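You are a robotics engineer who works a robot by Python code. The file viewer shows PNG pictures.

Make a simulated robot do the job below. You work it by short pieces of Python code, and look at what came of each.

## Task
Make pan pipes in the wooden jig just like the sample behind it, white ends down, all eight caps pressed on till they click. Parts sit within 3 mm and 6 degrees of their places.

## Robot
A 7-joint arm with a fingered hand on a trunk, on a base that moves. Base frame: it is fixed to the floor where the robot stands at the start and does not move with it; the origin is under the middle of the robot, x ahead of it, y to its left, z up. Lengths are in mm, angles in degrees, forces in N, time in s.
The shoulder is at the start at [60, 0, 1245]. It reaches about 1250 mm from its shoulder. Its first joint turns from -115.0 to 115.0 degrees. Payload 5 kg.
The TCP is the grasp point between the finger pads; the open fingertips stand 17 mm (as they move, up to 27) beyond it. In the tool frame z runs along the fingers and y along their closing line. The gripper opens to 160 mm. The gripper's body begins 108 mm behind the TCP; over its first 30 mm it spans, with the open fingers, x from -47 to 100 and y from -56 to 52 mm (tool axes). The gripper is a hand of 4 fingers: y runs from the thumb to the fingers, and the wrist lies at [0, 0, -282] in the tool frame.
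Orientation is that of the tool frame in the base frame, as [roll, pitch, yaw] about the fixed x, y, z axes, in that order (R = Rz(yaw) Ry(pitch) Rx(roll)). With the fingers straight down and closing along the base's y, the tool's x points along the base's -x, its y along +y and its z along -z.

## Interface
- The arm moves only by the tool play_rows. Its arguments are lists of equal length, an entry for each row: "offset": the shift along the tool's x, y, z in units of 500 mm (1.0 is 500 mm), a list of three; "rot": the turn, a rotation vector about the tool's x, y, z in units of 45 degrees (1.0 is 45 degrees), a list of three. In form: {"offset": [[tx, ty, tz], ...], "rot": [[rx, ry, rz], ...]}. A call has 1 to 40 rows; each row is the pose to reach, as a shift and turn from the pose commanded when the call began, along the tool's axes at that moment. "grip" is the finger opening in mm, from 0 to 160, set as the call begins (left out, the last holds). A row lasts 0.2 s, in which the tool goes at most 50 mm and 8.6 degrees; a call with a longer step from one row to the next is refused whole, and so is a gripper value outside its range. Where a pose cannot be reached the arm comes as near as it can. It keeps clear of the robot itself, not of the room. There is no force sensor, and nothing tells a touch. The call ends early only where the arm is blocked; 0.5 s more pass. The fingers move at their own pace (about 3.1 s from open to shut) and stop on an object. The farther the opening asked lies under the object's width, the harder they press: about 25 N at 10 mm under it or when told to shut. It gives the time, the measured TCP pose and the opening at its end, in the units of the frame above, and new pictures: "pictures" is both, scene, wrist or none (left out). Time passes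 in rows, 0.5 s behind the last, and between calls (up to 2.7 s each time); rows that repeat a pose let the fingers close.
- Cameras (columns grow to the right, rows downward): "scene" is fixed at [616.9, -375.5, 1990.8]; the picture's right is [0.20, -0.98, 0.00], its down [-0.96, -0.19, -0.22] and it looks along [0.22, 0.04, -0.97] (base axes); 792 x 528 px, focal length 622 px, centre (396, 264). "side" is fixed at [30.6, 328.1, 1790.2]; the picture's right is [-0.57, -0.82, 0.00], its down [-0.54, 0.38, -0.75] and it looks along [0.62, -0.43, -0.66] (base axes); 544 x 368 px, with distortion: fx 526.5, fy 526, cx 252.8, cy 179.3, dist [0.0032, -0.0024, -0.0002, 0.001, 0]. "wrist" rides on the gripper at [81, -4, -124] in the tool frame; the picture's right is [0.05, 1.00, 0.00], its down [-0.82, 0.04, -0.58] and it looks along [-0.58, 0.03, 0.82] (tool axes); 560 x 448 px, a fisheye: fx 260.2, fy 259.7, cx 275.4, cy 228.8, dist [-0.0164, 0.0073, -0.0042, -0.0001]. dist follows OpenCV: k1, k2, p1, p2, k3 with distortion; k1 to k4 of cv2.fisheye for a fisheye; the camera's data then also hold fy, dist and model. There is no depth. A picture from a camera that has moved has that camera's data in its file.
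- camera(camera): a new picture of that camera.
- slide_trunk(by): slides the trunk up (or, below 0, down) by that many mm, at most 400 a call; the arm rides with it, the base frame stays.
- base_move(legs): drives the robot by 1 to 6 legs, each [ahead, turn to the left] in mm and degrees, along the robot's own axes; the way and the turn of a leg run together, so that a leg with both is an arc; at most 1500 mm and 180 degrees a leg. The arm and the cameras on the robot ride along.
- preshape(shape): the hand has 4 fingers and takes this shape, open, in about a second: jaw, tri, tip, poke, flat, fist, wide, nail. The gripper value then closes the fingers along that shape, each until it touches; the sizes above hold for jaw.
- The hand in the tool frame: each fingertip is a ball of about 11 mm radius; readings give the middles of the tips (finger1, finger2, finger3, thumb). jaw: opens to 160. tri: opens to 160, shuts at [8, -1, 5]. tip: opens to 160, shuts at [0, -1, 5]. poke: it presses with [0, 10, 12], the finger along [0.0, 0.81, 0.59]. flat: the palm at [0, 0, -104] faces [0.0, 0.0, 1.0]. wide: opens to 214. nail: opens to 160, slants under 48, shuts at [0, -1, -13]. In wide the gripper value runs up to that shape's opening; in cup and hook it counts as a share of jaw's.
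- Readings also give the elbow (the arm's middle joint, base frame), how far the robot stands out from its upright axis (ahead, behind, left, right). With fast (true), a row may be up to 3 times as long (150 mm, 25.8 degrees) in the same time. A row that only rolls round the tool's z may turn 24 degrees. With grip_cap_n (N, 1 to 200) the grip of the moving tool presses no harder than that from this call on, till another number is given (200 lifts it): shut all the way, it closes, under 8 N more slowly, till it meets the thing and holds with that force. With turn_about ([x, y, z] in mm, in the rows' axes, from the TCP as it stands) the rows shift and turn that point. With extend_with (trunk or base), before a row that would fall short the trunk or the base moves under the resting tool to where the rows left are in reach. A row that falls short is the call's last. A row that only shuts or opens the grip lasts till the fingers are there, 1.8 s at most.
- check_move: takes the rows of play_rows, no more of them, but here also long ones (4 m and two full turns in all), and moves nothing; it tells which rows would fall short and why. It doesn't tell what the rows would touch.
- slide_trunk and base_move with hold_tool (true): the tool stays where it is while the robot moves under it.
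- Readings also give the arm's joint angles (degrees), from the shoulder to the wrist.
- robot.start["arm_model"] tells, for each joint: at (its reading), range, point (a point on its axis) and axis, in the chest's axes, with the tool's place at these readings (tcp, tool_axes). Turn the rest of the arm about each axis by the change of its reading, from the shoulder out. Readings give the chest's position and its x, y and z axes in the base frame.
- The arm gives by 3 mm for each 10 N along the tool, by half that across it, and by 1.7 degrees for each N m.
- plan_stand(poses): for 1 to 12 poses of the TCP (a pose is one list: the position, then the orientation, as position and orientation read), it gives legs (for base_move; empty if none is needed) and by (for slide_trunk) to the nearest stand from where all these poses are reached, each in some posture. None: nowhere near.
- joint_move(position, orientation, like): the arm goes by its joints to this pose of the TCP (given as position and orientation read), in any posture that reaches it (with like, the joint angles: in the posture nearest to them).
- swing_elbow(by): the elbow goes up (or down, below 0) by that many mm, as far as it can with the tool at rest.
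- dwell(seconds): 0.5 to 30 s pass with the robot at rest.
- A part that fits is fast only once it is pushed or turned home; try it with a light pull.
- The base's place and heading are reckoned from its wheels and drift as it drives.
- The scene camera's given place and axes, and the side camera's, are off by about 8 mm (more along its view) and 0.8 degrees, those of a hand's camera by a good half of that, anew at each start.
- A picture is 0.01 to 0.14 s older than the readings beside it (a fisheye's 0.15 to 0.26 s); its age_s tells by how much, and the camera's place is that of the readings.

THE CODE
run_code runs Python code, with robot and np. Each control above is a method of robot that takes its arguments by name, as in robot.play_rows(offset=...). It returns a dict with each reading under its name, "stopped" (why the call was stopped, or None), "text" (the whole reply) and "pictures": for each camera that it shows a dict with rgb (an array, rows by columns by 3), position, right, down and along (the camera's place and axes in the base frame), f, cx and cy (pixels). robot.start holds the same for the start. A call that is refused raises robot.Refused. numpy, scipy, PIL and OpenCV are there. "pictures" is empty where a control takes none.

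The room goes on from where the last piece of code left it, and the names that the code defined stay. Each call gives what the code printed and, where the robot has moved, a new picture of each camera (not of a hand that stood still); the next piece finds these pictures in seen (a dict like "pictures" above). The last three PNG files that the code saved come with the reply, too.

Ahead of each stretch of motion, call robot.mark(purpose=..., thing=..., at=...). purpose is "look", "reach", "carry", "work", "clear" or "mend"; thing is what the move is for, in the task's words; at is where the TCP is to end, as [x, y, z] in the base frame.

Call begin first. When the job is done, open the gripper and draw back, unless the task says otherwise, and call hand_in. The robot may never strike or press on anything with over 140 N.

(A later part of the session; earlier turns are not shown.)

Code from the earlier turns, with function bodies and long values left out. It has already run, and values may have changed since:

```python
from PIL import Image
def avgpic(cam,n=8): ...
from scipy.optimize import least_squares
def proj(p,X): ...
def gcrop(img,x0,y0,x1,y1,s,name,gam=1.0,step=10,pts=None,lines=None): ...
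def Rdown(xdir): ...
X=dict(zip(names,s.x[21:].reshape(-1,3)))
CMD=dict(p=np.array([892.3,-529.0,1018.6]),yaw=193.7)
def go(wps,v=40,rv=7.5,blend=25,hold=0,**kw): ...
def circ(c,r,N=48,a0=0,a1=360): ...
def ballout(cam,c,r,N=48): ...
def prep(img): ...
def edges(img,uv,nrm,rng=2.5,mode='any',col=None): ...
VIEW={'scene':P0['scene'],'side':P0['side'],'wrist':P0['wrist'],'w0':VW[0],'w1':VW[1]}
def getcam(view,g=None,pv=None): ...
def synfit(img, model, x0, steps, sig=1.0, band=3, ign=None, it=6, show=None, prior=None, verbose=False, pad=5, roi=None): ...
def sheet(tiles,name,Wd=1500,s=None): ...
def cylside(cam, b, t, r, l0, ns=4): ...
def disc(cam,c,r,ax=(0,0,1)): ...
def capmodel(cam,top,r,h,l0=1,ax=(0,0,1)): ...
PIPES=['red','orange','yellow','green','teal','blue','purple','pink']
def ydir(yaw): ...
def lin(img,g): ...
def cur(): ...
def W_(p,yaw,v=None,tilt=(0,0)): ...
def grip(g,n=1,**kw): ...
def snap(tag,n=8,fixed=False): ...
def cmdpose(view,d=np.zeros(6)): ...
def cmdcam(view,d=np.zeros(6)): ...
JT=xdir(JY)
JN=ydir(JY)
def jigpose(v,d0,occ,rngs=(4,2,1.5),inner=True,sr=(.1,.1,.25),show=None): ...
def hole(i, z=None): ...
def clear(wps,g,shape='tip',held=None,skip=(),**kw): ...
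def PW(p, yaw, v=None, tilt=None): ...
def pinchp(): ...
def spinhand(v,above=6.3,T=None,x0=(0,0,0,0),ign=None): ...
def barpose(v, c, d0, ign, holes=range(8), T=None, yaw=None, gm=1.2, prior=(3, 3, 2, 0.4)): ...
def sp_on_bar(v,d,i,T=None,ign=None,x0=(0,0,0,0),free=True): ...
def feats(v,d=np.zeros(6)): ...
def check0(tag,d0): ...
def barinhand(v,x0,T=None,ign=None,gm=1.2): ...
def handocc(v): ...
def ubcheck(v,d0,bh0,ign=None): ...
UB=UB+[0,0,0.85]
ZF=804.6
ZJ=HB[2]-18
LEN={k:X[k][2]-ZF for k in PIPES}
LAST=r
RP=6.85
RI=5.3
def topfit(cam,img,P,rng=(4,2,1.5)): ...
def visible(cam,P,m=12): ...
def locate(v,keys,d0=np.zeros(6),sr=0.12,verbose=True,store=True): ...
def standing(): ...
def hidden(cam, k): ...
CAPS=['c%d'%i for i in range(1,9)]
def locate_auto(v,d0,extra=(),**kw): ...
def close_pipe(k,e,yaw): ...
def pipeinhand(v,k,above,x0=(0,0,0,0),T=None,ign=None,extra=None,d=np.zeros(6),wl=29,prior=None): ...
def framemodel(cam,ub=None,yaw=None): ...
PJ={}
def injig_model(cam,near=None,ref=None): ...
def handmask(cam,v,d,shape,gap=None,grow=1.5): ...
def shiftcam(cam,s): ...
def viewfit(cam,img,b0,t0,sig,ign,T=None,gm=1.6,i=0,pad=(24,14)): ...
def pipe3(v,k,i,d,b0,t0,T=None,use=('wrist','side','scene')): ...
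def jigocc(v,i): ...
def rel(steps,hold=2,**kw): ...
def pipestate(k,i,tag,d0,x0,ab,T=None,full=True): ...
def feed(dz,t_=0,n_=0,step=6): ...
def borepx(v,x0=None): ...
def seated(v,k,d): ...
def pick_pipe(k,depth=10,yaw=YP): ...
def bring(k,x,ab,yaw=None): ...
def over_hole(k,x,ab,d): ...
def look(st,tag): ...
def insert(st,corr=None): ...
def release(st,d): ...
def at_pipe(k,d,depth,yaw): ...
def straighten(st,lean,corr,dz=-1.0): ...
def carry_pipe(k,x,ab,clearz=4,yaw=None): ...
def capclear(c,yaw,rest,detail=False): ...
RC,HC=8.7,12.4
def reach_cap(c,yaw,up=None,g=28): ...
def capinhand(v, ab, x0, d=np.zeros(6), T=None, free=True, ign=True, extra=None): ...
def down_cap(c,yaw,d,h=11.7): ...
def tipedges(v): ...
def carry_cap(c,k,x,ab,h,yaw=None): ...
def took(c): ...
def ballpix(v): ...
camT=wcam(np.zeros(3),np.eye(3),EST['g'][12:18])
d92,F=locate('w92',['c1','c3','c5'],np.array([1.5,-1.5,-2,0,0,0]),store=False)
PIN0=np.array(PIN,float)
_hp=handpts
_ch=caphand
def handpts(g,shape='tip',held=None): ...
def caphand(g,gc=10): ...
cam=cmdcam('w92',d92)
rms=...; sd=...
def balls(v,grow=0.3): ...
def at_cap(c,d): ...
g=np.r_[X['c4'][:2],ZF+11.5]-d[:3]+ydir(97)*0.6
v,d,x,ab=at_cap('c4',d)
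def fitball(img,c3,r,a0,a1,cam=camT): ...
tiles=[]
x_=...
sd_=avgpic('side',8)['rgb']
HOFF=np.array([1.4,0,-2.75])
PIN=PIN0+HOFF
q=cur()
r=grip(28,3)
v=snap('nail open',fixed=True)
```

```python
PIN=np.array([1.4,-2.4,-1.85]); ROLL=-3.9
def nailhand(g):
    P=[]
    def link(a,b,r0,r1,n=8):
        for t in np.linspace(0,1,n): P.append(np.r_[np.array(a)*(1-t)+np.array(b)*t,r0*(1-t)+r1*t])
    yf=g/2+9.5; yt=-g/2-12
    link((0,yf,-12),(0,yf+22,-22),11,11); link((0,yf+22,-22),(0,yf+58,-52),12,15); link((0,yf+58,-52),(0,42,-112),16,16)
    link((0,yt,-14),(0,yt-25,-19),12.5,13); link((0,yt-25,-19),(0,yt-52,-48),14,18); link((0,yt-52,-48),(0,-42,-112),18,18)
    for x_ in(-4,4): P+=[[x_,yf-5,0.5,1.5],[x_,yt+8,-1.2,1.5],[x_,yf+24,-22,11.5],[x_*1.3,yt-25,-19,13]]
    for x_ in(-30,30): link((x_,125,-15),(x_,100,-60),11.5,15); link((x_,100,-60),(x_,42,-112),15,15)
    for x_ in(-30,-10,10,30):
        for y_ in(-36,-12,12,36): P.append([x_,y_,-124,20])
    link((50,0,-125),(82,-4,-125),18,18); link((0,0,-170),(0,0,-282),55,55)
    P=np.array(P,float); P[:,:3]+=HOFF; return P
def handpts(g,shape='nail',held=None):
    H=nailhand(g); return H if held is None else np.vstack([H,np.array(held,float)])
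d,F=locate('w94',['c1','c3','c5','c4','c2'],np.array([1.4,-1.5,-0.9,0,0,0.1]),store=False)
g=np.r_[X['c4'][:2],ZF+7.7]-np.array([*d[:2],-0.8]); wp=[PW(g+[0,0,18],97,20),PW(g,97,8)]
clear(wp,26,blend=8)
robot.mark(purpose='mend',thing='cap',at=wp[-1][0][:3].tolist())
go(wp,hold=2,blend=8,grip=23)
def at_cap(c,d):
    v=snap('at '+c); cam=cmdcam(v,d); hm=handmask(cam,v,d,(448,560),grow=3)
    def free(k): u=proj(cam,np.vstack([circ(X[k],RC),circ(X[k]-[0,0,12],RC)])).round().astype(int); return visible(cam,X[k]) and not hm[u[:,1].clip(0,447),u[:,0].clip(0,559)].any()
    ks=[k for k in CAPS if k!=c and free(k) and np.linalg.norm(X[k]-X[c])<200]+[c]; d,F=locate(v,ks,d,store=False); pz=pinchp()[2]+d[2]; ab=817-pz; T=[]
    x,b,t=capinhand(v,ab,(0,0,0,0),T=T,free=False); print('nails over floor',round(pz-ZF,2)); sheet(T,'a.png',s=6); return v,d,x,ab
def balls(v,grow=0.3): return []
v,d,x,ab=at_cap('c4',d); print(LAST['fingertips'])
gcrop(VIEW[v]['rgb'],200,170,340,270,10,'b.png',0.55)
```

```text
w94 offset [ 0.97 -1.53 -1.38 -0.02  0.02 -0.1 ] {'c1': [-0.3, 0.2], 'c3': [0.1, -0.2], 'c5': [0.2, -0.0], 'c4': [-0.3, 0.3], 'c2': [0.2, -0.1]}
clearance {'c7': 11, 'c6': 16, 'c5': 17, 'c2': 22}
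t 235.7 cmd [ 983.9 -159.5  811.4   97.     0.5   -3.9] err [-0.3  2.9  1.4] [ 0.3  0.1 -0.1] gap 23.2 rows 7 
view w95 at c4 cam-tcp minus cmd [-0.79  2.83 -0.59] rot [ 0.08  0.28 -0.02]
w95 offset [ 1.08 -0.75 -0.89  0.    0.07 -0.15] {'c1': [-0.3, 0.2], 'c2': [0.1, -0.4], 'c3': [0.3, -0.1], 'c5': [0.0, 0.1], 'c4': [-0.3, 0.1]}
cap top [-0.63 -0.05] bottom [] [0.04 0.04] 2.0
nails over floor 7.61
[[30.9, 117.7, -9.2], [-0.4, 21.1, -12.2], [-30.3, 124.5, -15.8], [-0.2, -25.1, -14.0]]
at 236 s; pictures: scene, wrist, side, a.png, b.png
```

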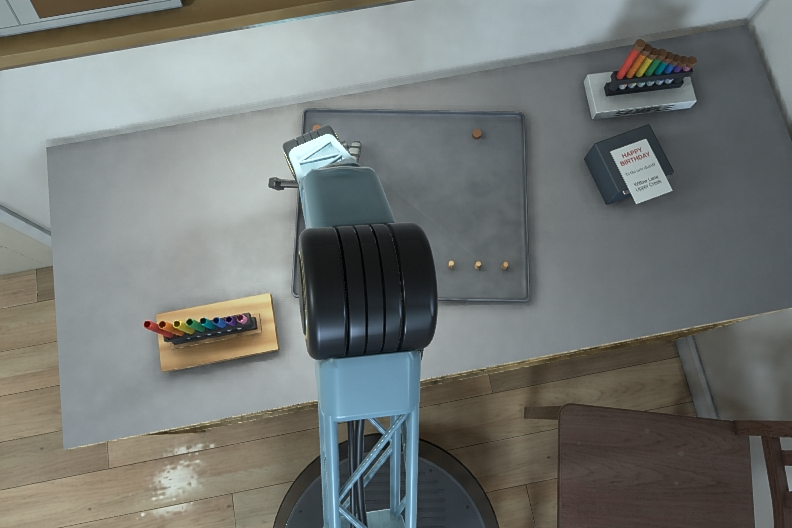

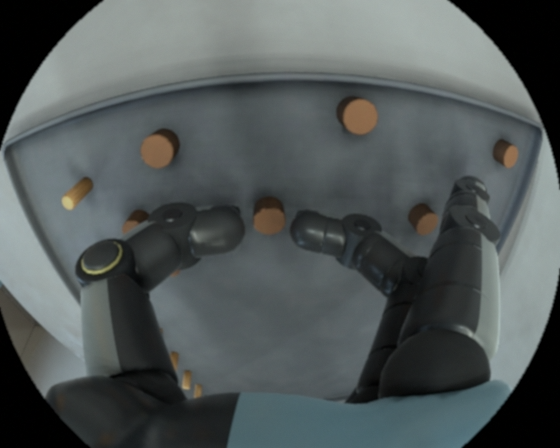

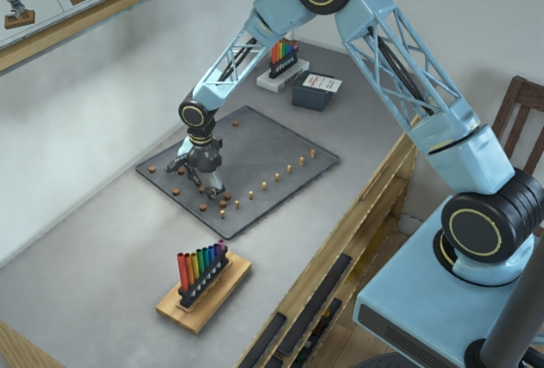

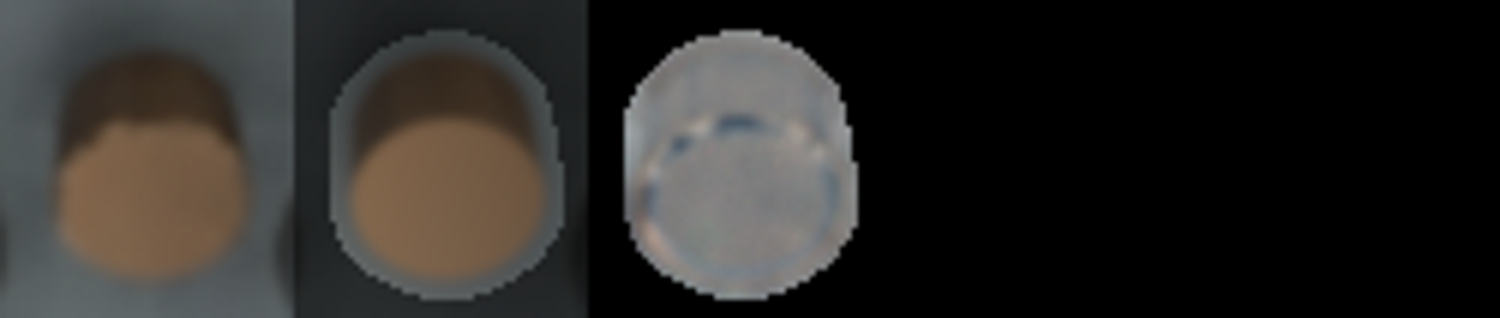

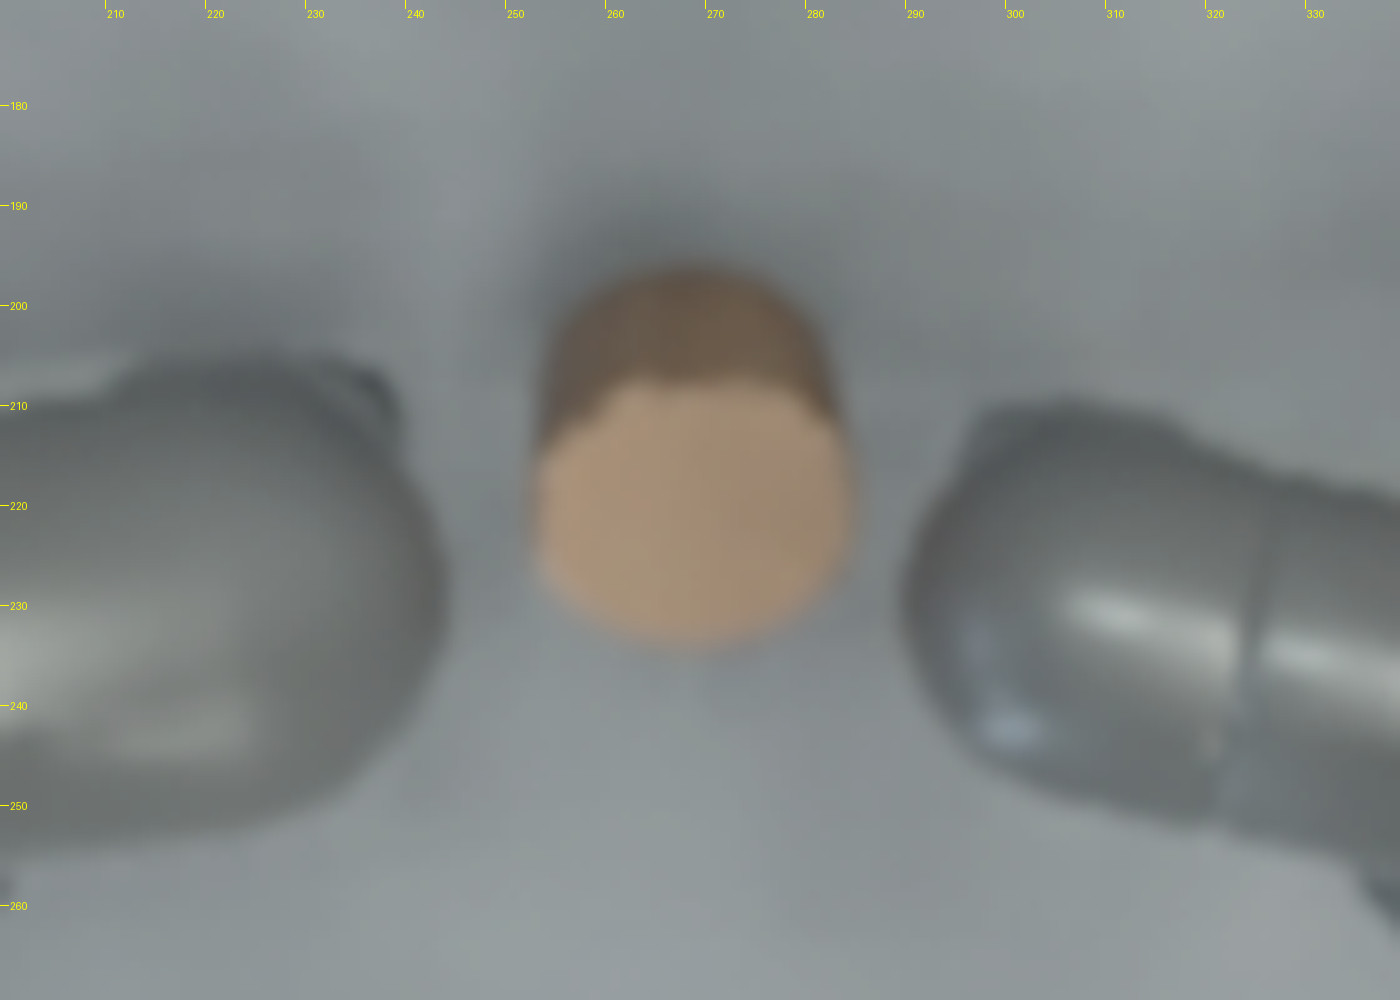

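```python
r=grip(0,2,grip_cap_n=5); print(r['fingertips'])
v=snap('grip c4 nail'); d,F=locate(v,['c1','c3','c5'],d,store=False); pz=pinchp()[2]+d[2]; ab=817-pz; print('nails over floor',round(pz-ZF,2))
gcrop(VIEW[v]['rgb'],215,180,325,260,12,'b.png',0.55)
```

```text
t 237.5 cmd [ 983.9 -159.5  811.4   97.     0.5   -3.9] err [-0.7  2.7  2.3] [ 0.3  0.1 -0.1] gap 9.5 rows 2 
[[29.8, 110.8, -4.3], [-0.7, 14.1, -12.0], [-29.3, 106.9, -2.9], [0.0, -19.4, -13.2]]
view w96 grip c4 nail cam-tcp minus cmd [-0.71  2.84 -0.1 ] rot [ 0.09  0.28 -0.03]
w96 offset [ 1.17 -0.85 -0.32 -0.01  0.06 -0.16] {'c1': [-0.3, 0.1], 'c3': [0.2, -0.2], 'c5': [-0.1, 0.1]}
nails over floor 8.18
at 237 s; pictures: scene, wrist, side, b.png
```

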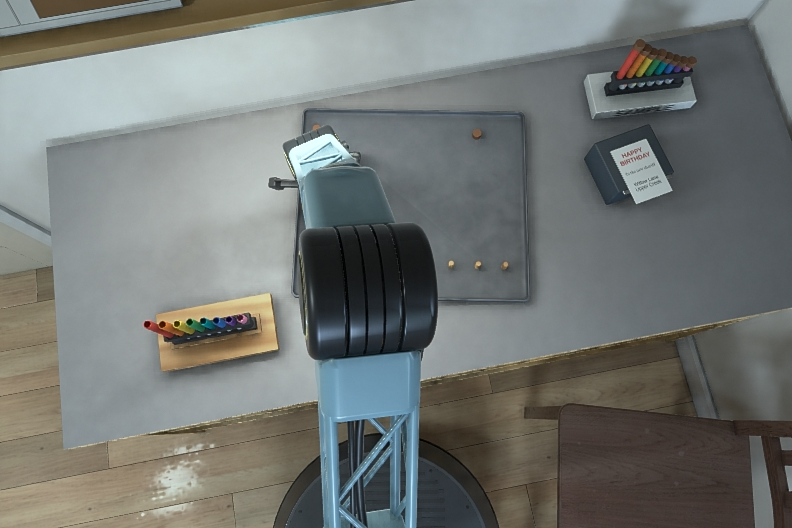

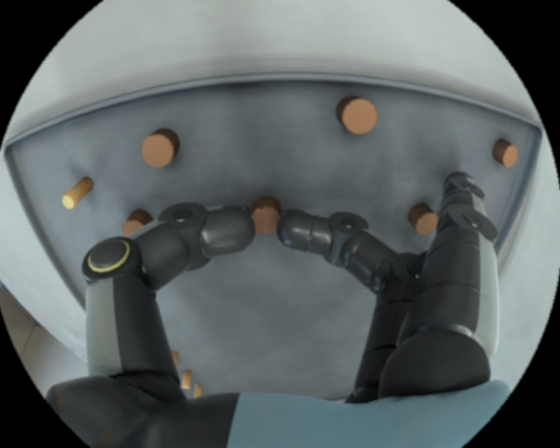

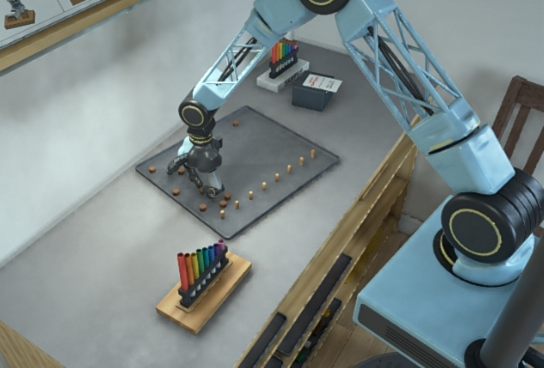

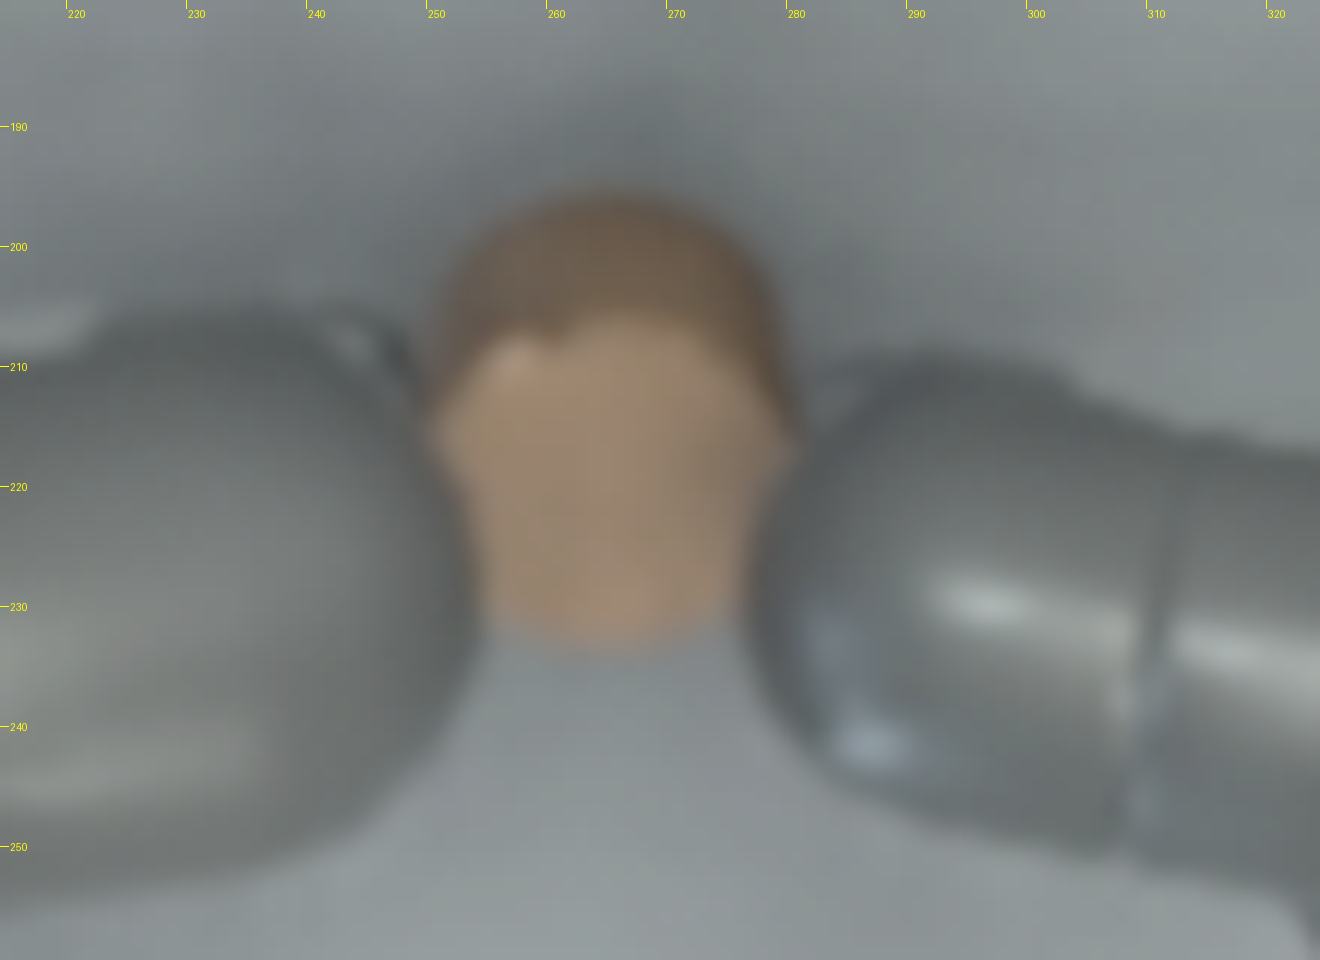

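```python
def tipedges(v):
    im=VIEW[v]['rgb'].astype(float)[226:230].mean(0); s=im[:,0]-im[:,2]; c=int(np.argmax(np.convolve(s[240:295],np.ones(15),'same')))+240; top=np.median(s[c-5:c+6]); th=top*0.45; a=c
    while s[a]>th and a>c-20: a-=1
    b=c
    while s[b]>th and b<c+20: b+=1
    return a+0.5,b-0.5
def balls(v,grow=0.3):
    if VIEW[v]['r']['finger_gap']>18: return []
    uL,uR=VIEW[v].get('edges') or tipedges(v); t=np.linspace(0,2*np.pi,40,endpoint=False); U=np.stack([np.cos(t),np.sin(t)],1)
    return [(np.array([uL-23,229.])+(23+grow)*U,255),(np.array([uR+19.7,229.3])+(19.7+grow)*U,255),
            (np.array([[uL-4.8,209],[uL-7,204],[uL-25,204],[uL-25,230],[uL-4.8,230]]),255),(np.array([[uR+4.8,212],[uR+7,208],[uR+25,208],[uR+25,230],[uR+4.8,230]]),255)]
T=[]; print(tipedges(v)); xg,b,t=capinhand(v,ab,(0,-1.5,0,-1.5),T=T); VG=v
robot.mark(purpose='carry',thing='cap',at=[719,-60,915.])
rel([(0,0,5),(0,0,13),(0,0,21),(0,0,29)],hold=2); v=snap('cap lifted'); print(LAST['fingertips'])
gcrop(VIEW[v]['rgb'],215,180,325,260,12,'b.png',0.55)
print(tipedges(v)); x,b,t=capinhand(v,ab,xg,T=T); sheet(T,'a.png',s=6)
```

```text
(254.5, 276.5)
cap top [-0.6  -2.37] bottom [-0.43 -1.62] [0.06 0.09 0.16 0.15] 2.4
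t 238.8 cmd [ 983.9 -159.5  840.4   97.     0.5   -3.9] err [0.  2.  0.7] [ 0.3  0.1 -0.1] gap 9.1 rows 6 
view w97 cap lifted cam-tcp minus cmd [-0.03  2.55 -0.39] rot [ 0.17  0.23 -0.19]
[[30.1, 103.8, 0.9], [-0.7, 14.1, -12.0], [-30.0, 99.8, 2.0], [0.0, -19.4, -13.2]]
(254.5, 275.5)
cap top [-0.31 -2.37] bottom [-0.39 -1.96] [0.09 0.12 0.08 0.06] 2.4
at 239 s; pictures: scene, wrist, side, b.png, a.png
```

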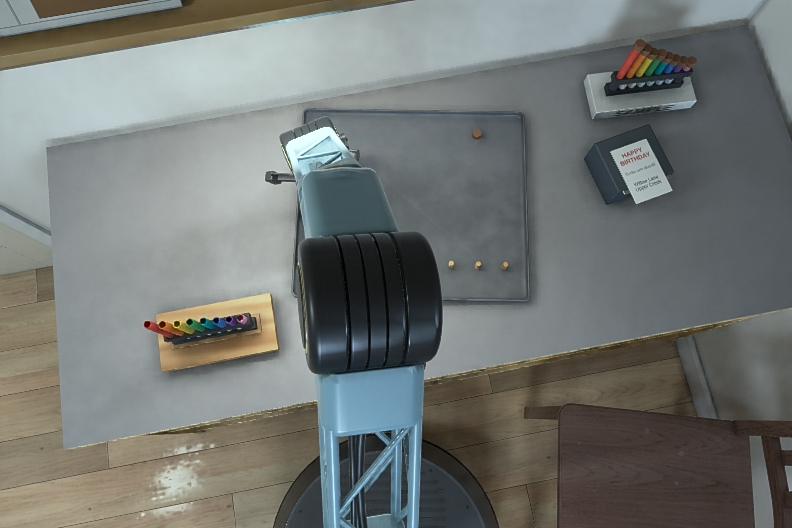

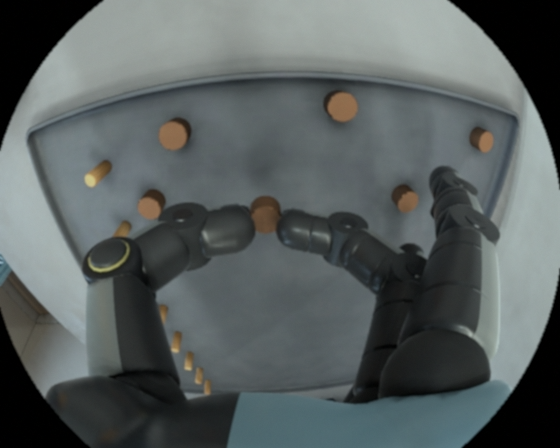

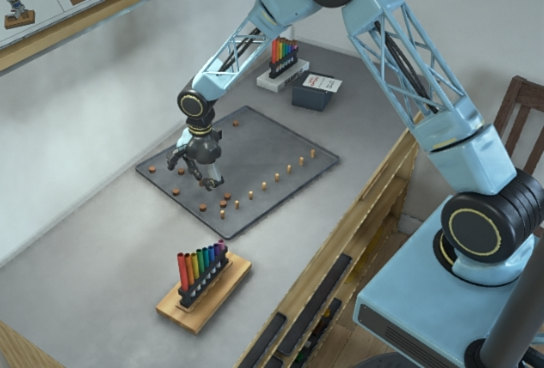

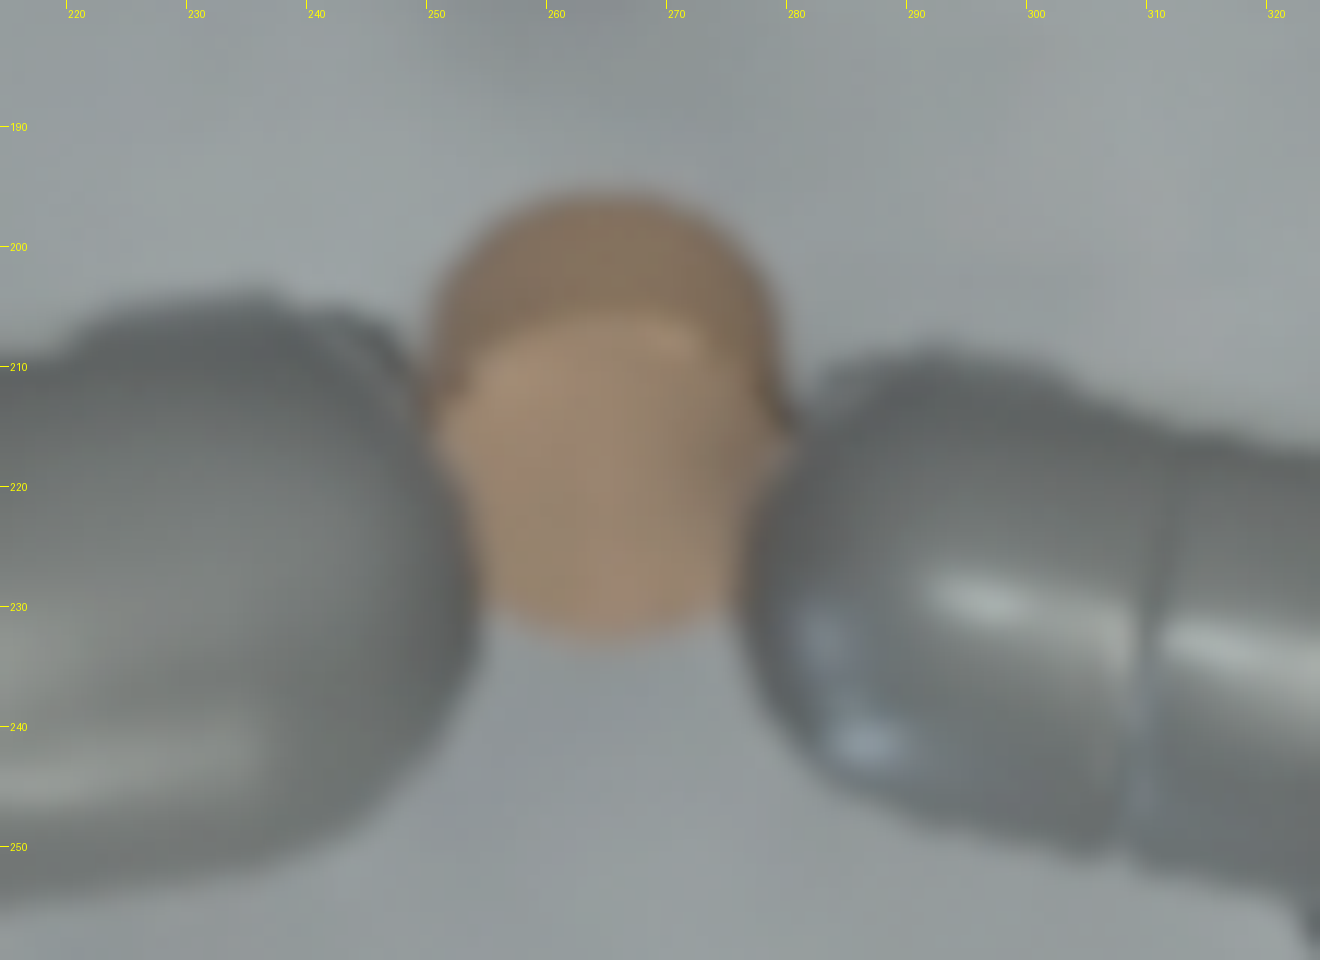

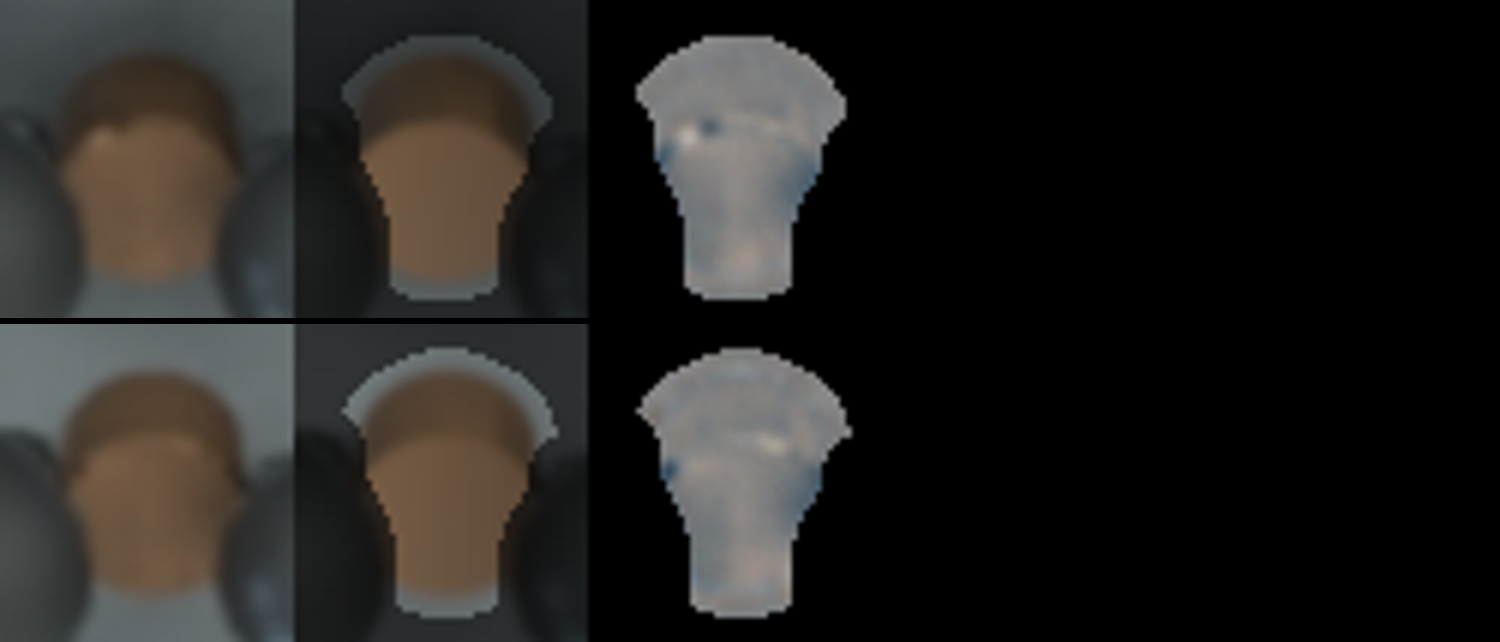

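```python
def handpts(g,shape='nail',held=None):
    H=nailhand(g)
    if g<18: H=np.vstack([H]+[[x_+1.4,y_,z_-2.75,12] for x_ in(-30,30) for y_,z_ in((95,5),(104,1),(114,-6))])
    return H if held is None else np.vstack([H,np.array(held,float)])
xg=x.copy(); k='pink'
wp,held=carry_cap('c4',k,xg[2:],ab,15); wp=wp[1:]; wp.insert(0,PW(pinchp()+[-25,8,32],98,30))
assert clear(wp,10,held=held,blend=22)>5
robot.mark(purpose='carry',thing='cap',at=(wp[-1][0][:3]-[0,0,26]).tolist())
go(wp,blend=22,hold=2)
v=snap('cap over pink',fixed=True); d=jigpose(v,np.array([.8,-.6,.3,0,0,0]),jigocc(v,7),rngs=(4,2,1.5)); print(d.round(2),LAST['fingertips']); cam=cmdcam(v,d)
gcrop(VIEW[v]['rgb'],215,60,325,250,6,'a.png',0.7,lines=[proj(cam,circ(np.r_[PJ[j][1][:2],ZJ+LEN[j]],RI)) for j in PIPES[3:]])
gcrop(VIEW[v]['side'],180,205,250,275,14,'b.png',0.7); gcrop(VIEW[v]['scene'],195,285,275,345,14,'c.png',0.7)
```

```text
clearance {'Jpurple': 12, 'Jpink': 14, 'c2': 22, 'Jblue': 23}
t 241.9 cmd [720.4 -59.9 927.8 113.1   1.5  -3.6] err [0.5 2.6 1. ] [0.  0.2 0. ] gap 9.4 rows 14 
view w98 cap over pink cam-tcp minus cmd [ 0.26  2.52 -1.8 ] rot [-0.    0.31  0.06]
[ 1.19 -0.32  0.06 -0.02  0.08  0.11] [[30.3, 99.8, 2.4], [-0.7, 14.1, -12.0], [-30.0, 99.8, 2.0], [0.0, -19.4, -13.2]]
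at 242 s; pictures: scene, wrist, side, a.png, b.png, c.png
```

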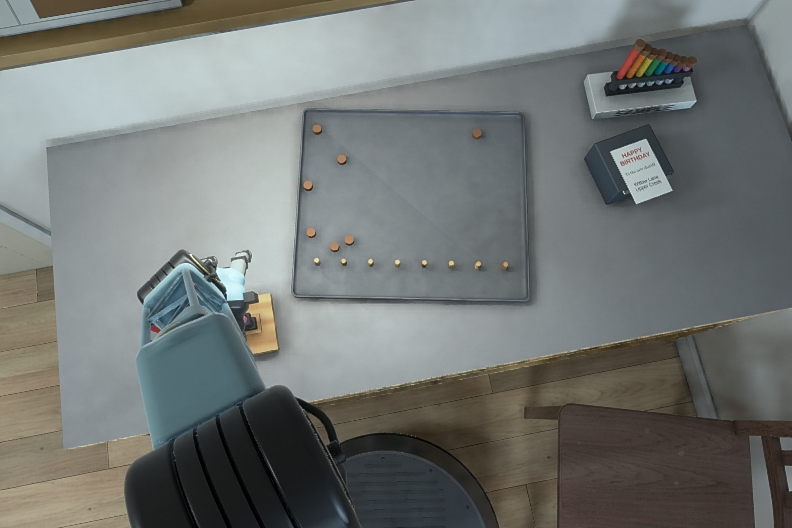

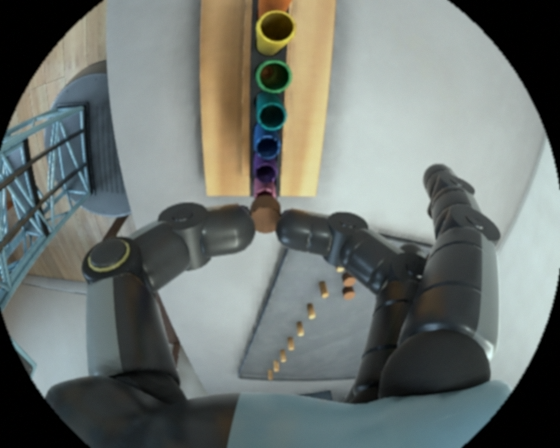

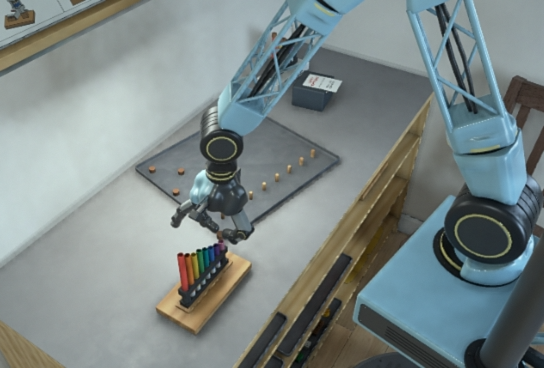

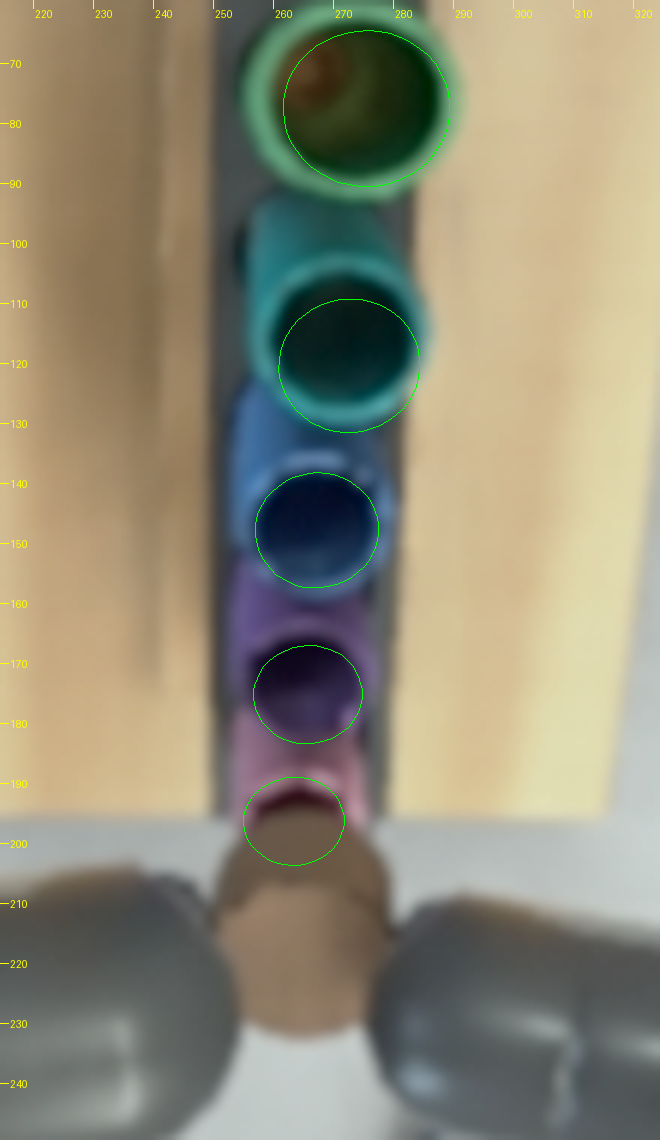

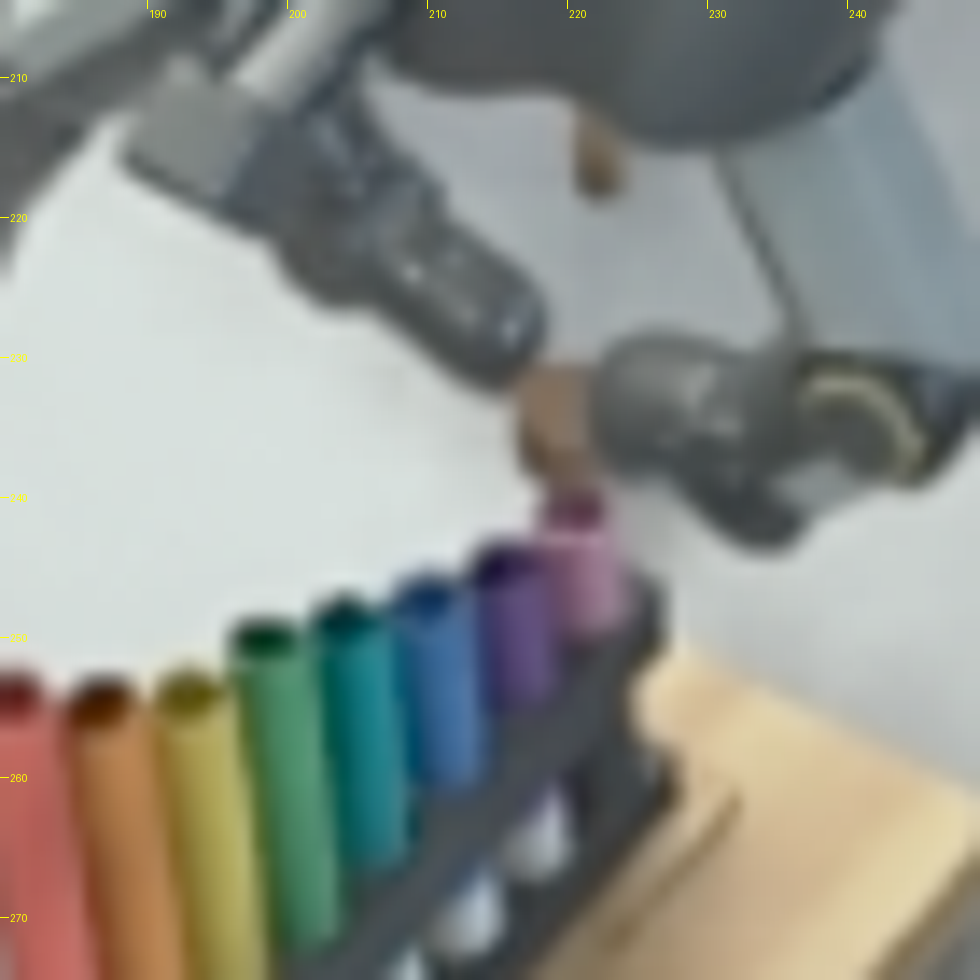

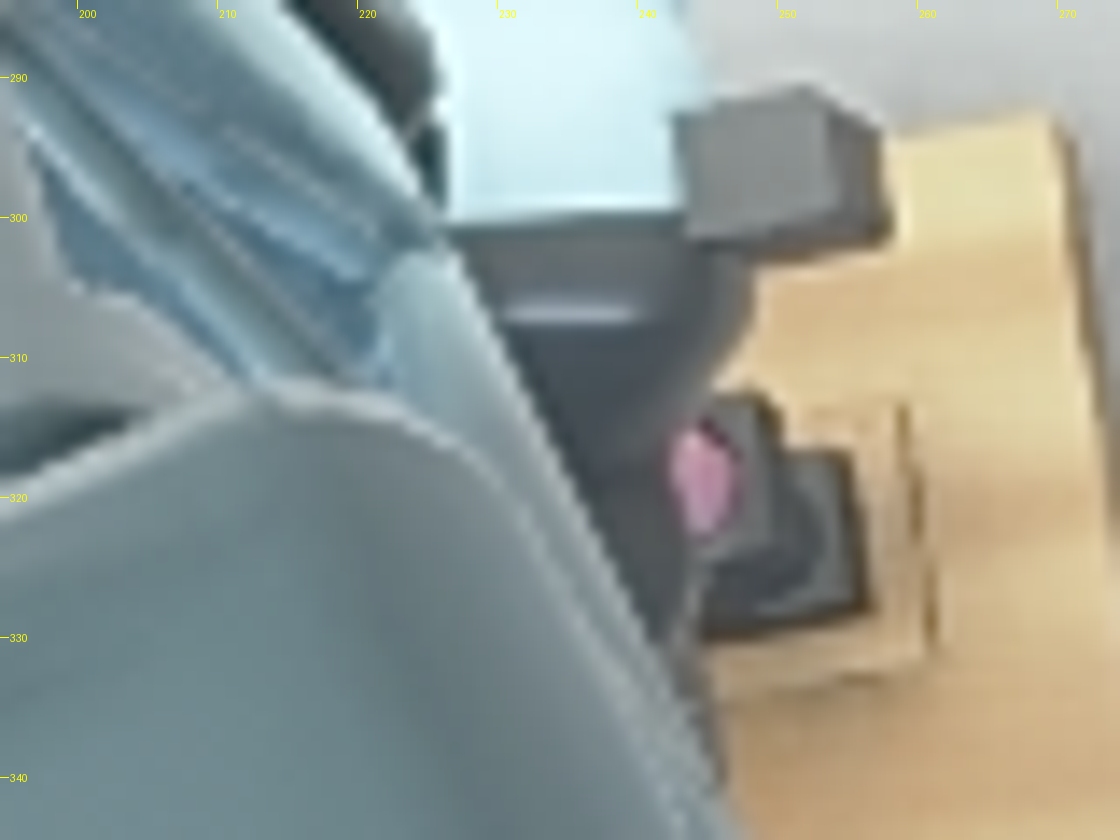

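```python
TOP={k:hole(PIPES.index(k),ZJ+LEN[k])+0. for k in PIPES}
for k,(t_,n_) in zip(PIPES,[(-1.2,.8),(-.7,.4),(-.2,.2),(-.2,.8),(0,1.3),(-.1,.3),(-.5,.2),(-.3,0)]): TOP[k]=TOP[k]+t_*JT+n_*JN
def rowmodel(cam,tops=None,caps=None,frame=True):
    tops={**TOP,**(tops or {})}; caps={**CAPT,**(caps or {})}; out=framemodel(cam) if frame else []
    for k in sorted(PIPES,key=lambda k:-np.linalg.norm((tops[k]-cam['position'])[:2])):
        i=PIPES.index(k); t=tops[k]; e=t-hole(i,t[2]); b=hole(i,UB[2])+e*(UB[2]-ZJ-25)/(LEN[k]-25); ax=(t-b)/np.linalg.norm(t-b); l0=80+8*i
        out+=cylside(cam,b,t,RP,l0+2,3)+[(disc(cam,t,RP,ax),l0),(disc(cam,t,RI,ax),l0+1)]
        if k in caps: out+=capmodel(cam,caps[k],RC,HC,150+6*i,ax)
    return out
CAPT={}
def fittop(cam,img,k,extra=[],sig=1,gm=1.3,T=None,P0=None,ign=None):
    P0=TOP[k] if P0 is None else P0; o=proj(cam,circ(P0,RP)); px=np.linalg.norm(P0-cam['position'])/cam['f']; roi=(max(0,int(o[:,0].min())-4),max(0,int(o[:,1].min())-4),int(o[:,0].max())+6,int(o[:,1].max())+6)
    x,sd,rms=synfit(lin(img,gm),lambda x:rowmodel(cam,{k:P0+x[0]*JT+x[1]*JN})+extra,[0,0],[.35*px,.35*px],sig=sig,band=3,it=12,roi=roi,show=T,ign=ign)
    P=P0+x[0]*JT+x[1]*JN; return P,proj(cam,P)[0],sd,rms
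def tn(P,k): e=P-hole(PIPES.index(k),ZJ+LEN[k]); return np.round([e@JT,e@JN,e[2]],2)
T=[]; xc,b,t=capinhand(v,ab,xg,d=d,T=T,extra=rowmodel(cam)); sheet(T,'a.png',s=6)
capm=capmodel(cam,t,RC,HC,1,(t-b)/np.linalg.norm(t-b))+balls(v)
OBS={}; T=[]
for k in PIPES[2:]:
    P,uv,sd,rms=fittop(cam,VIEW[v]['rgb'],k,capm,T=T); OBS[v,k]=uv; print(k,tn(P,k),sd.round(2),round(rms,1))
d88=jigpose('w88',np.array([.3,-.1,.4,0,0,0]),jigocc('w88',1),rngs=(3,1.5)); c88=cmdcam('w88',d88)
for k in PIPES:
    P,uv,sd,rms=fittop(c88,VIEW['w88']['rgb'],k,T=T); OBS['w88',k]=uv; print('w88',k,tn(P,k),sd.round(2),round(rms,1))
c_sc=getcam('scene'); 
xs,sd,rms=synfit(lin(VIEW['w89']['scene'],1.6),lambda x:framemodel(shiftcam(c_sc,x))+[(p[0],255) for p in rowmodel(shiftcam(c_sc,x),frame=False)],[0,0],[.3,.3],sig=.45,band=2); print('scene shift',xs,sd); c_sc=shiftcam(c_sc,xs)
for k in PIPES:
    P,uv,sd,rms=fittop(c_sc,VIEW['w89']['scene'],k,sig=.45,gm=1.6,T=T); OBS['scene',k]=uv; print('scene',k,tn(P,k),sd.round(2),round(rms,1))
sheet(T,'b.png',s=4)
```

```text
cap top [-0.46 -2.23] bottom [-0.   -1.92] [0.13 0.18 0.11 0.08] 6.0
yellow [ 0.65 -0.15  0.  ] [0.02 0.02] 6.6
green [0.47 0.26 0.  ] [0.02 0.02] 4.7
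teal [0.51 0.93 0.  ] [0.03 0.02] 4.3
blue [0.41 0.05 0.  ] [0.05 0.04] 5.2
purple [-0.06  0.32  0.  ] [0.12 0.12] 6.7
pink [-0.01  0.3   0.  ] [0.08 0.08] 4.7
w88 red [-2.04  1.51  0.  ] [0.04 0.05] 6.6
w88 orange [-0.82  0.1   0.  ] [0.07 0.07] 5.7
w88 yellow [-0.08  0.31  0.  ] [0.08 0.05] 5.6
w88 green [-0.36  0.5   0.  ] [0.09 0.07] 5.5
w88 teal [0.42 1.11 0.  ] [0.19 0.14] 4.8
w88 blue [0.55 0.4  0.  ] [0.17 0.14] 4.3
w88 purple [-0.45  0.63  0.  ] [0.25 0.21] 5.6
w88 pink [0.1  0.52 0.  ] [0.17 0.1 ] 4.5
scene shift [ 0.10778586 -0.51290316] [0.0542012  0.03712143]
scene red [-0.83  1.45  0.  ] [0.14 0.13] 6.7
scene orange [ 0.16 -0.01  0.  ] [0.14 0.16] 7.2
scene yellow [0.73 0.31 0.  ] [0.14 0.14] 8.9
scene green [0.49 0.44 0.  ] [0.15 0.16] 6.2
scene teal [0.4 0.8 0. ] [0.15 0.19] 6.8
scene blue [ 0.63 -0.14  0.  ] [0.15 0.16] 5.5
scene purple [ 0.53 -0.2   0.  ] [0.18 0.15] 6.1
scene pink [0.64 0.06 0.  ] [0.18 0.18] 7.7
at 242 s; pictures: a.png, b.png
```

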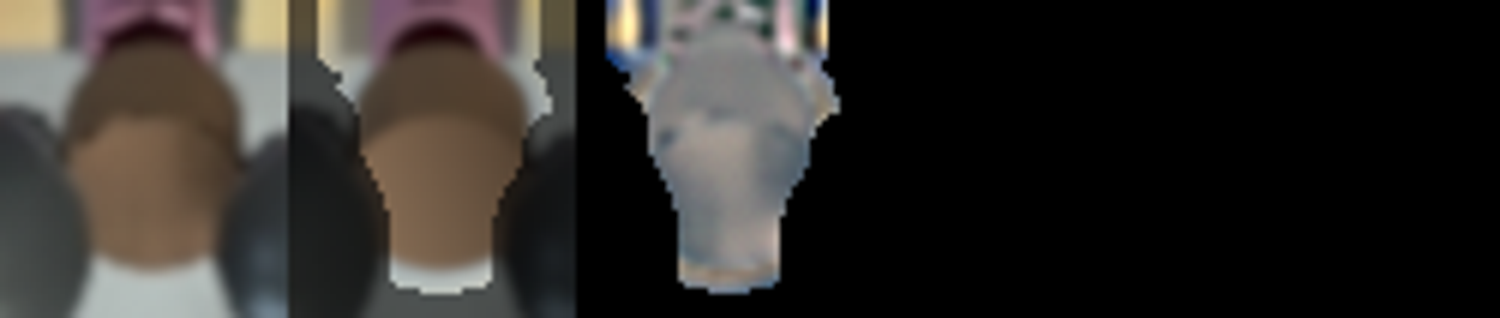

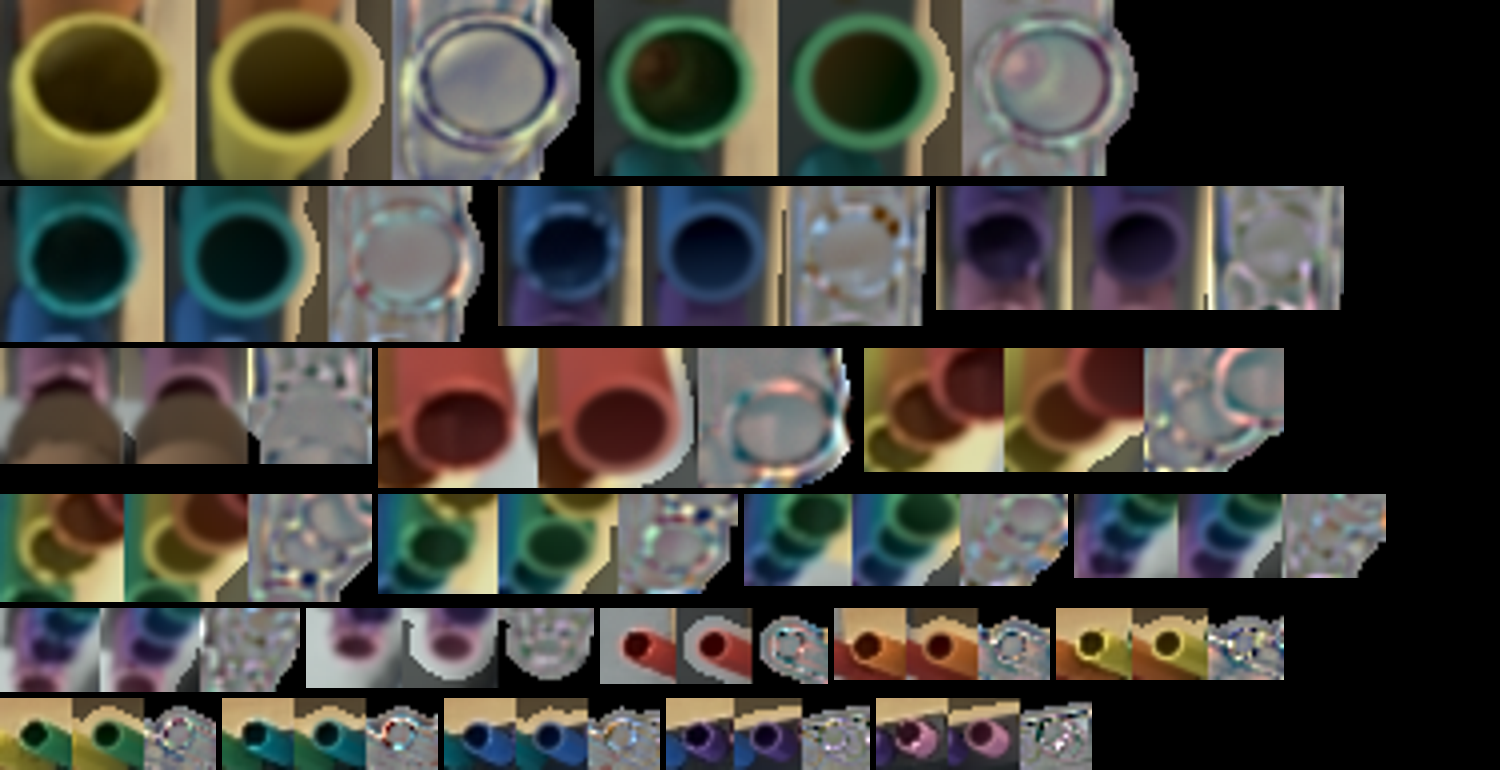

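```python
def ba(views,d0s):
    def unpack(p):
        tops={k:hole(i,ZJ+LEN[k]+p[0])+p[3+2*i]*JT+p[4+2*i]*JN for i,k in enumerate(PIPES)}; ds_={v_:d0s[v_]+p[19+6*j:25+6*j] for j,v_ in enumerate(views)}; return tops,ds_
    def res(p):
        tops,ds_=unpack(p); r=[p[0]/1.5,p[1]/.25,p[2]/.25]; cs_=shiftcam(c_sc,p[1:3])
        for j,v_ in enumerate(views): r+=list(p[19+6*j:25+6*j]/[.35,.35,.5,.06,.06,.1])
        cams={v_:cmdcam(v_,ds_[v_]) for v_ in views}; cams['scene']=cs_
        for (v_,k),uv in OBS.items():
            if v_ in cams: r+=list((proj(cams[v_],tops[k])[0]-uv)/(0.12 if v_=='scene' else 0.3))
        return np.array(r)
    s=least_squares(res,np.zeros(19+6*len(views))); sd=np.sqrt(np.diag(np.linalg.inv(s.jac.T@s.jac))); print('dz',s.x[0].round(2),sd[0].round(2),'scene',s.x[1:3].round(2),'chi',np.sqrt(np.mean(s.fun**2)).round(2)); return unpack(s.x)
tops,dd=ba(['w88',v],{'w88':d88,v:d}); print({k:tn(tops[k],k).tolist() for k in PIPES},dd[v].round(2))
TOP.update(tops); d=dd[v]; cam=cmdcam(v,d)
def capends(v,d,x,ab):
    tp,tR=cmdpose(v,d); pp=tp+tR@PIN; M=Rdown(VIEW[v]['cmd'][1]); return pp+M@[x[2],x[3],HC-ab],pp+M@[x[0],x[1],-ab]
xh=np.array([-0.35,-2.3,-0.25,-1.95]); b,t=capends(v,d,xh,ab); e=b-TOP['pink']; print('cap mouth from pipe top t,n,z',np.round([e@JT,e@JN,e[2]],2))
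P,uv,sd,rms=fittop(cam,VIEW[v]['rgb'],'pink',capmodel(cam,t,RC,HC,1,(t-b)/np.linalg.norm(t-b))+balls(v)); e=b-P; print('direct',np.round([e@JT,e@JN,e[2]],2))
```

```text
dz 0.7 0.46 scene [-0.01  0.12] chi 0.64
{'red': [-1.37, 1.37, 0.7], 'orange': [-0.22, -0.03, 0.7], 'yellow': [0.4, 0.07, 0.7], 'green': [0.29, 0.37, 0.7], 'teal': [0.47, 0.95, 0.7], 'blue': [0.56, 0.06, 0.7], 'purple': [0.23, 0.17, 0.7], 'pink': [0.41, 0.21, 0.7]} [ 1.25 -0.45 -0.1  -0.02  0.11  0.01]
cap mouth from pipe top t,n,z [ 0.44 -0.15 13.91]
direct [ 0.58 -0.23 13.91]
at 242 s; pictures: none, as the robot has not moved
```

```python
def rowpose(v,d0,ks,extra=lambda cam:[],T=None):
    d=jigpose(v,d0,jigocc(v,7),rngs=(3,1.5)); dj=d.copy()
    for it in range(2):
        cam=cmdcam(v,d); F={k:fittop(cam,VIEW[v]['rgb'],k,extra(cam),T=T if it else None)[1] for k in ks if 22<proj(cam,TOP[k])[0][1]}; kk=list(F)
        s=least_squares(lambda e:np.r_[((proj(cmdcam(v,e),[TOP[k] for k in kk])-[F[k] for k in kk])/.25).ravel(),(e-dj)/[.5,.5,.6,.1,.1,.15]],d); d=s.x
    for k in kk: OBS[v,k]=F[k]
    print('pose',d.round(2),'jig',dj[:3].round(2),dict(zip(kk,(s.fun[:2*len(kk)]*.25).reshape(-1,2).round(1).tolist()))); return d
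robot.mark(purpose='carry',thing='cap',at=(CMD['p']-[0,0,25]).tolist())
rel([(-.5,.2,-4),(-.5,.2,-9),(-.5,.2,-11.7)])
v=snap('cap at pink',fixed=True); d=rowpose(v,d,PIPES[:7]); cam=cmdcam(v,d)
b,t=capends(v,d,xh,ab); e=b-TOP['pink']; print('cap mouth from pipe top t,n,z',np.round([e@JT,e@JN,e[2]],2))
T=[]; xc,b2,t2=capinhand(v,ab,xh,d=d,T=T,extra=rowmodel(cam)); sheet(T,'a.png',s=6)
gcrop(VIEW[v]['rgb'],235,160,300,245,12,'b.png',0.6); gcrop(VIEW[v]['side'],200,222,240,262,22,'c.png',0.7)
```

```text
t 243.0 cmd [720.8 -60.3 916.1 113.1   1.5  -3.6] err [0.5 1.8 0.7] [0.  0.2 0.1] gap 9.4 rows 5 
view w99 cap at pink cam-tcp minus cmd [ 1.2   1.34 -0.18] rot [-0.02  0.31  0.16]
pose [ 1.34 -1.27  0.05 -0.02  0.11  0.13] jig [ 1.09 -1.09  0.34] {'green': [-0.0, 0.0], 'teal': [0.0, 0.0], 'blue': [0.0, 0.2], 'purple': [-0.0, -0.2]}
cap mouth from pipe top t,n,z [-0.86 -0.19  2.36]
cap top [-0.6  -2.59] bottom [ 0.18 -1.99] [0.12 0.18 0.13 0.09] 6.1
at 243 s; pictures: scene, wrist, side, a.png, b.png, c.png
```

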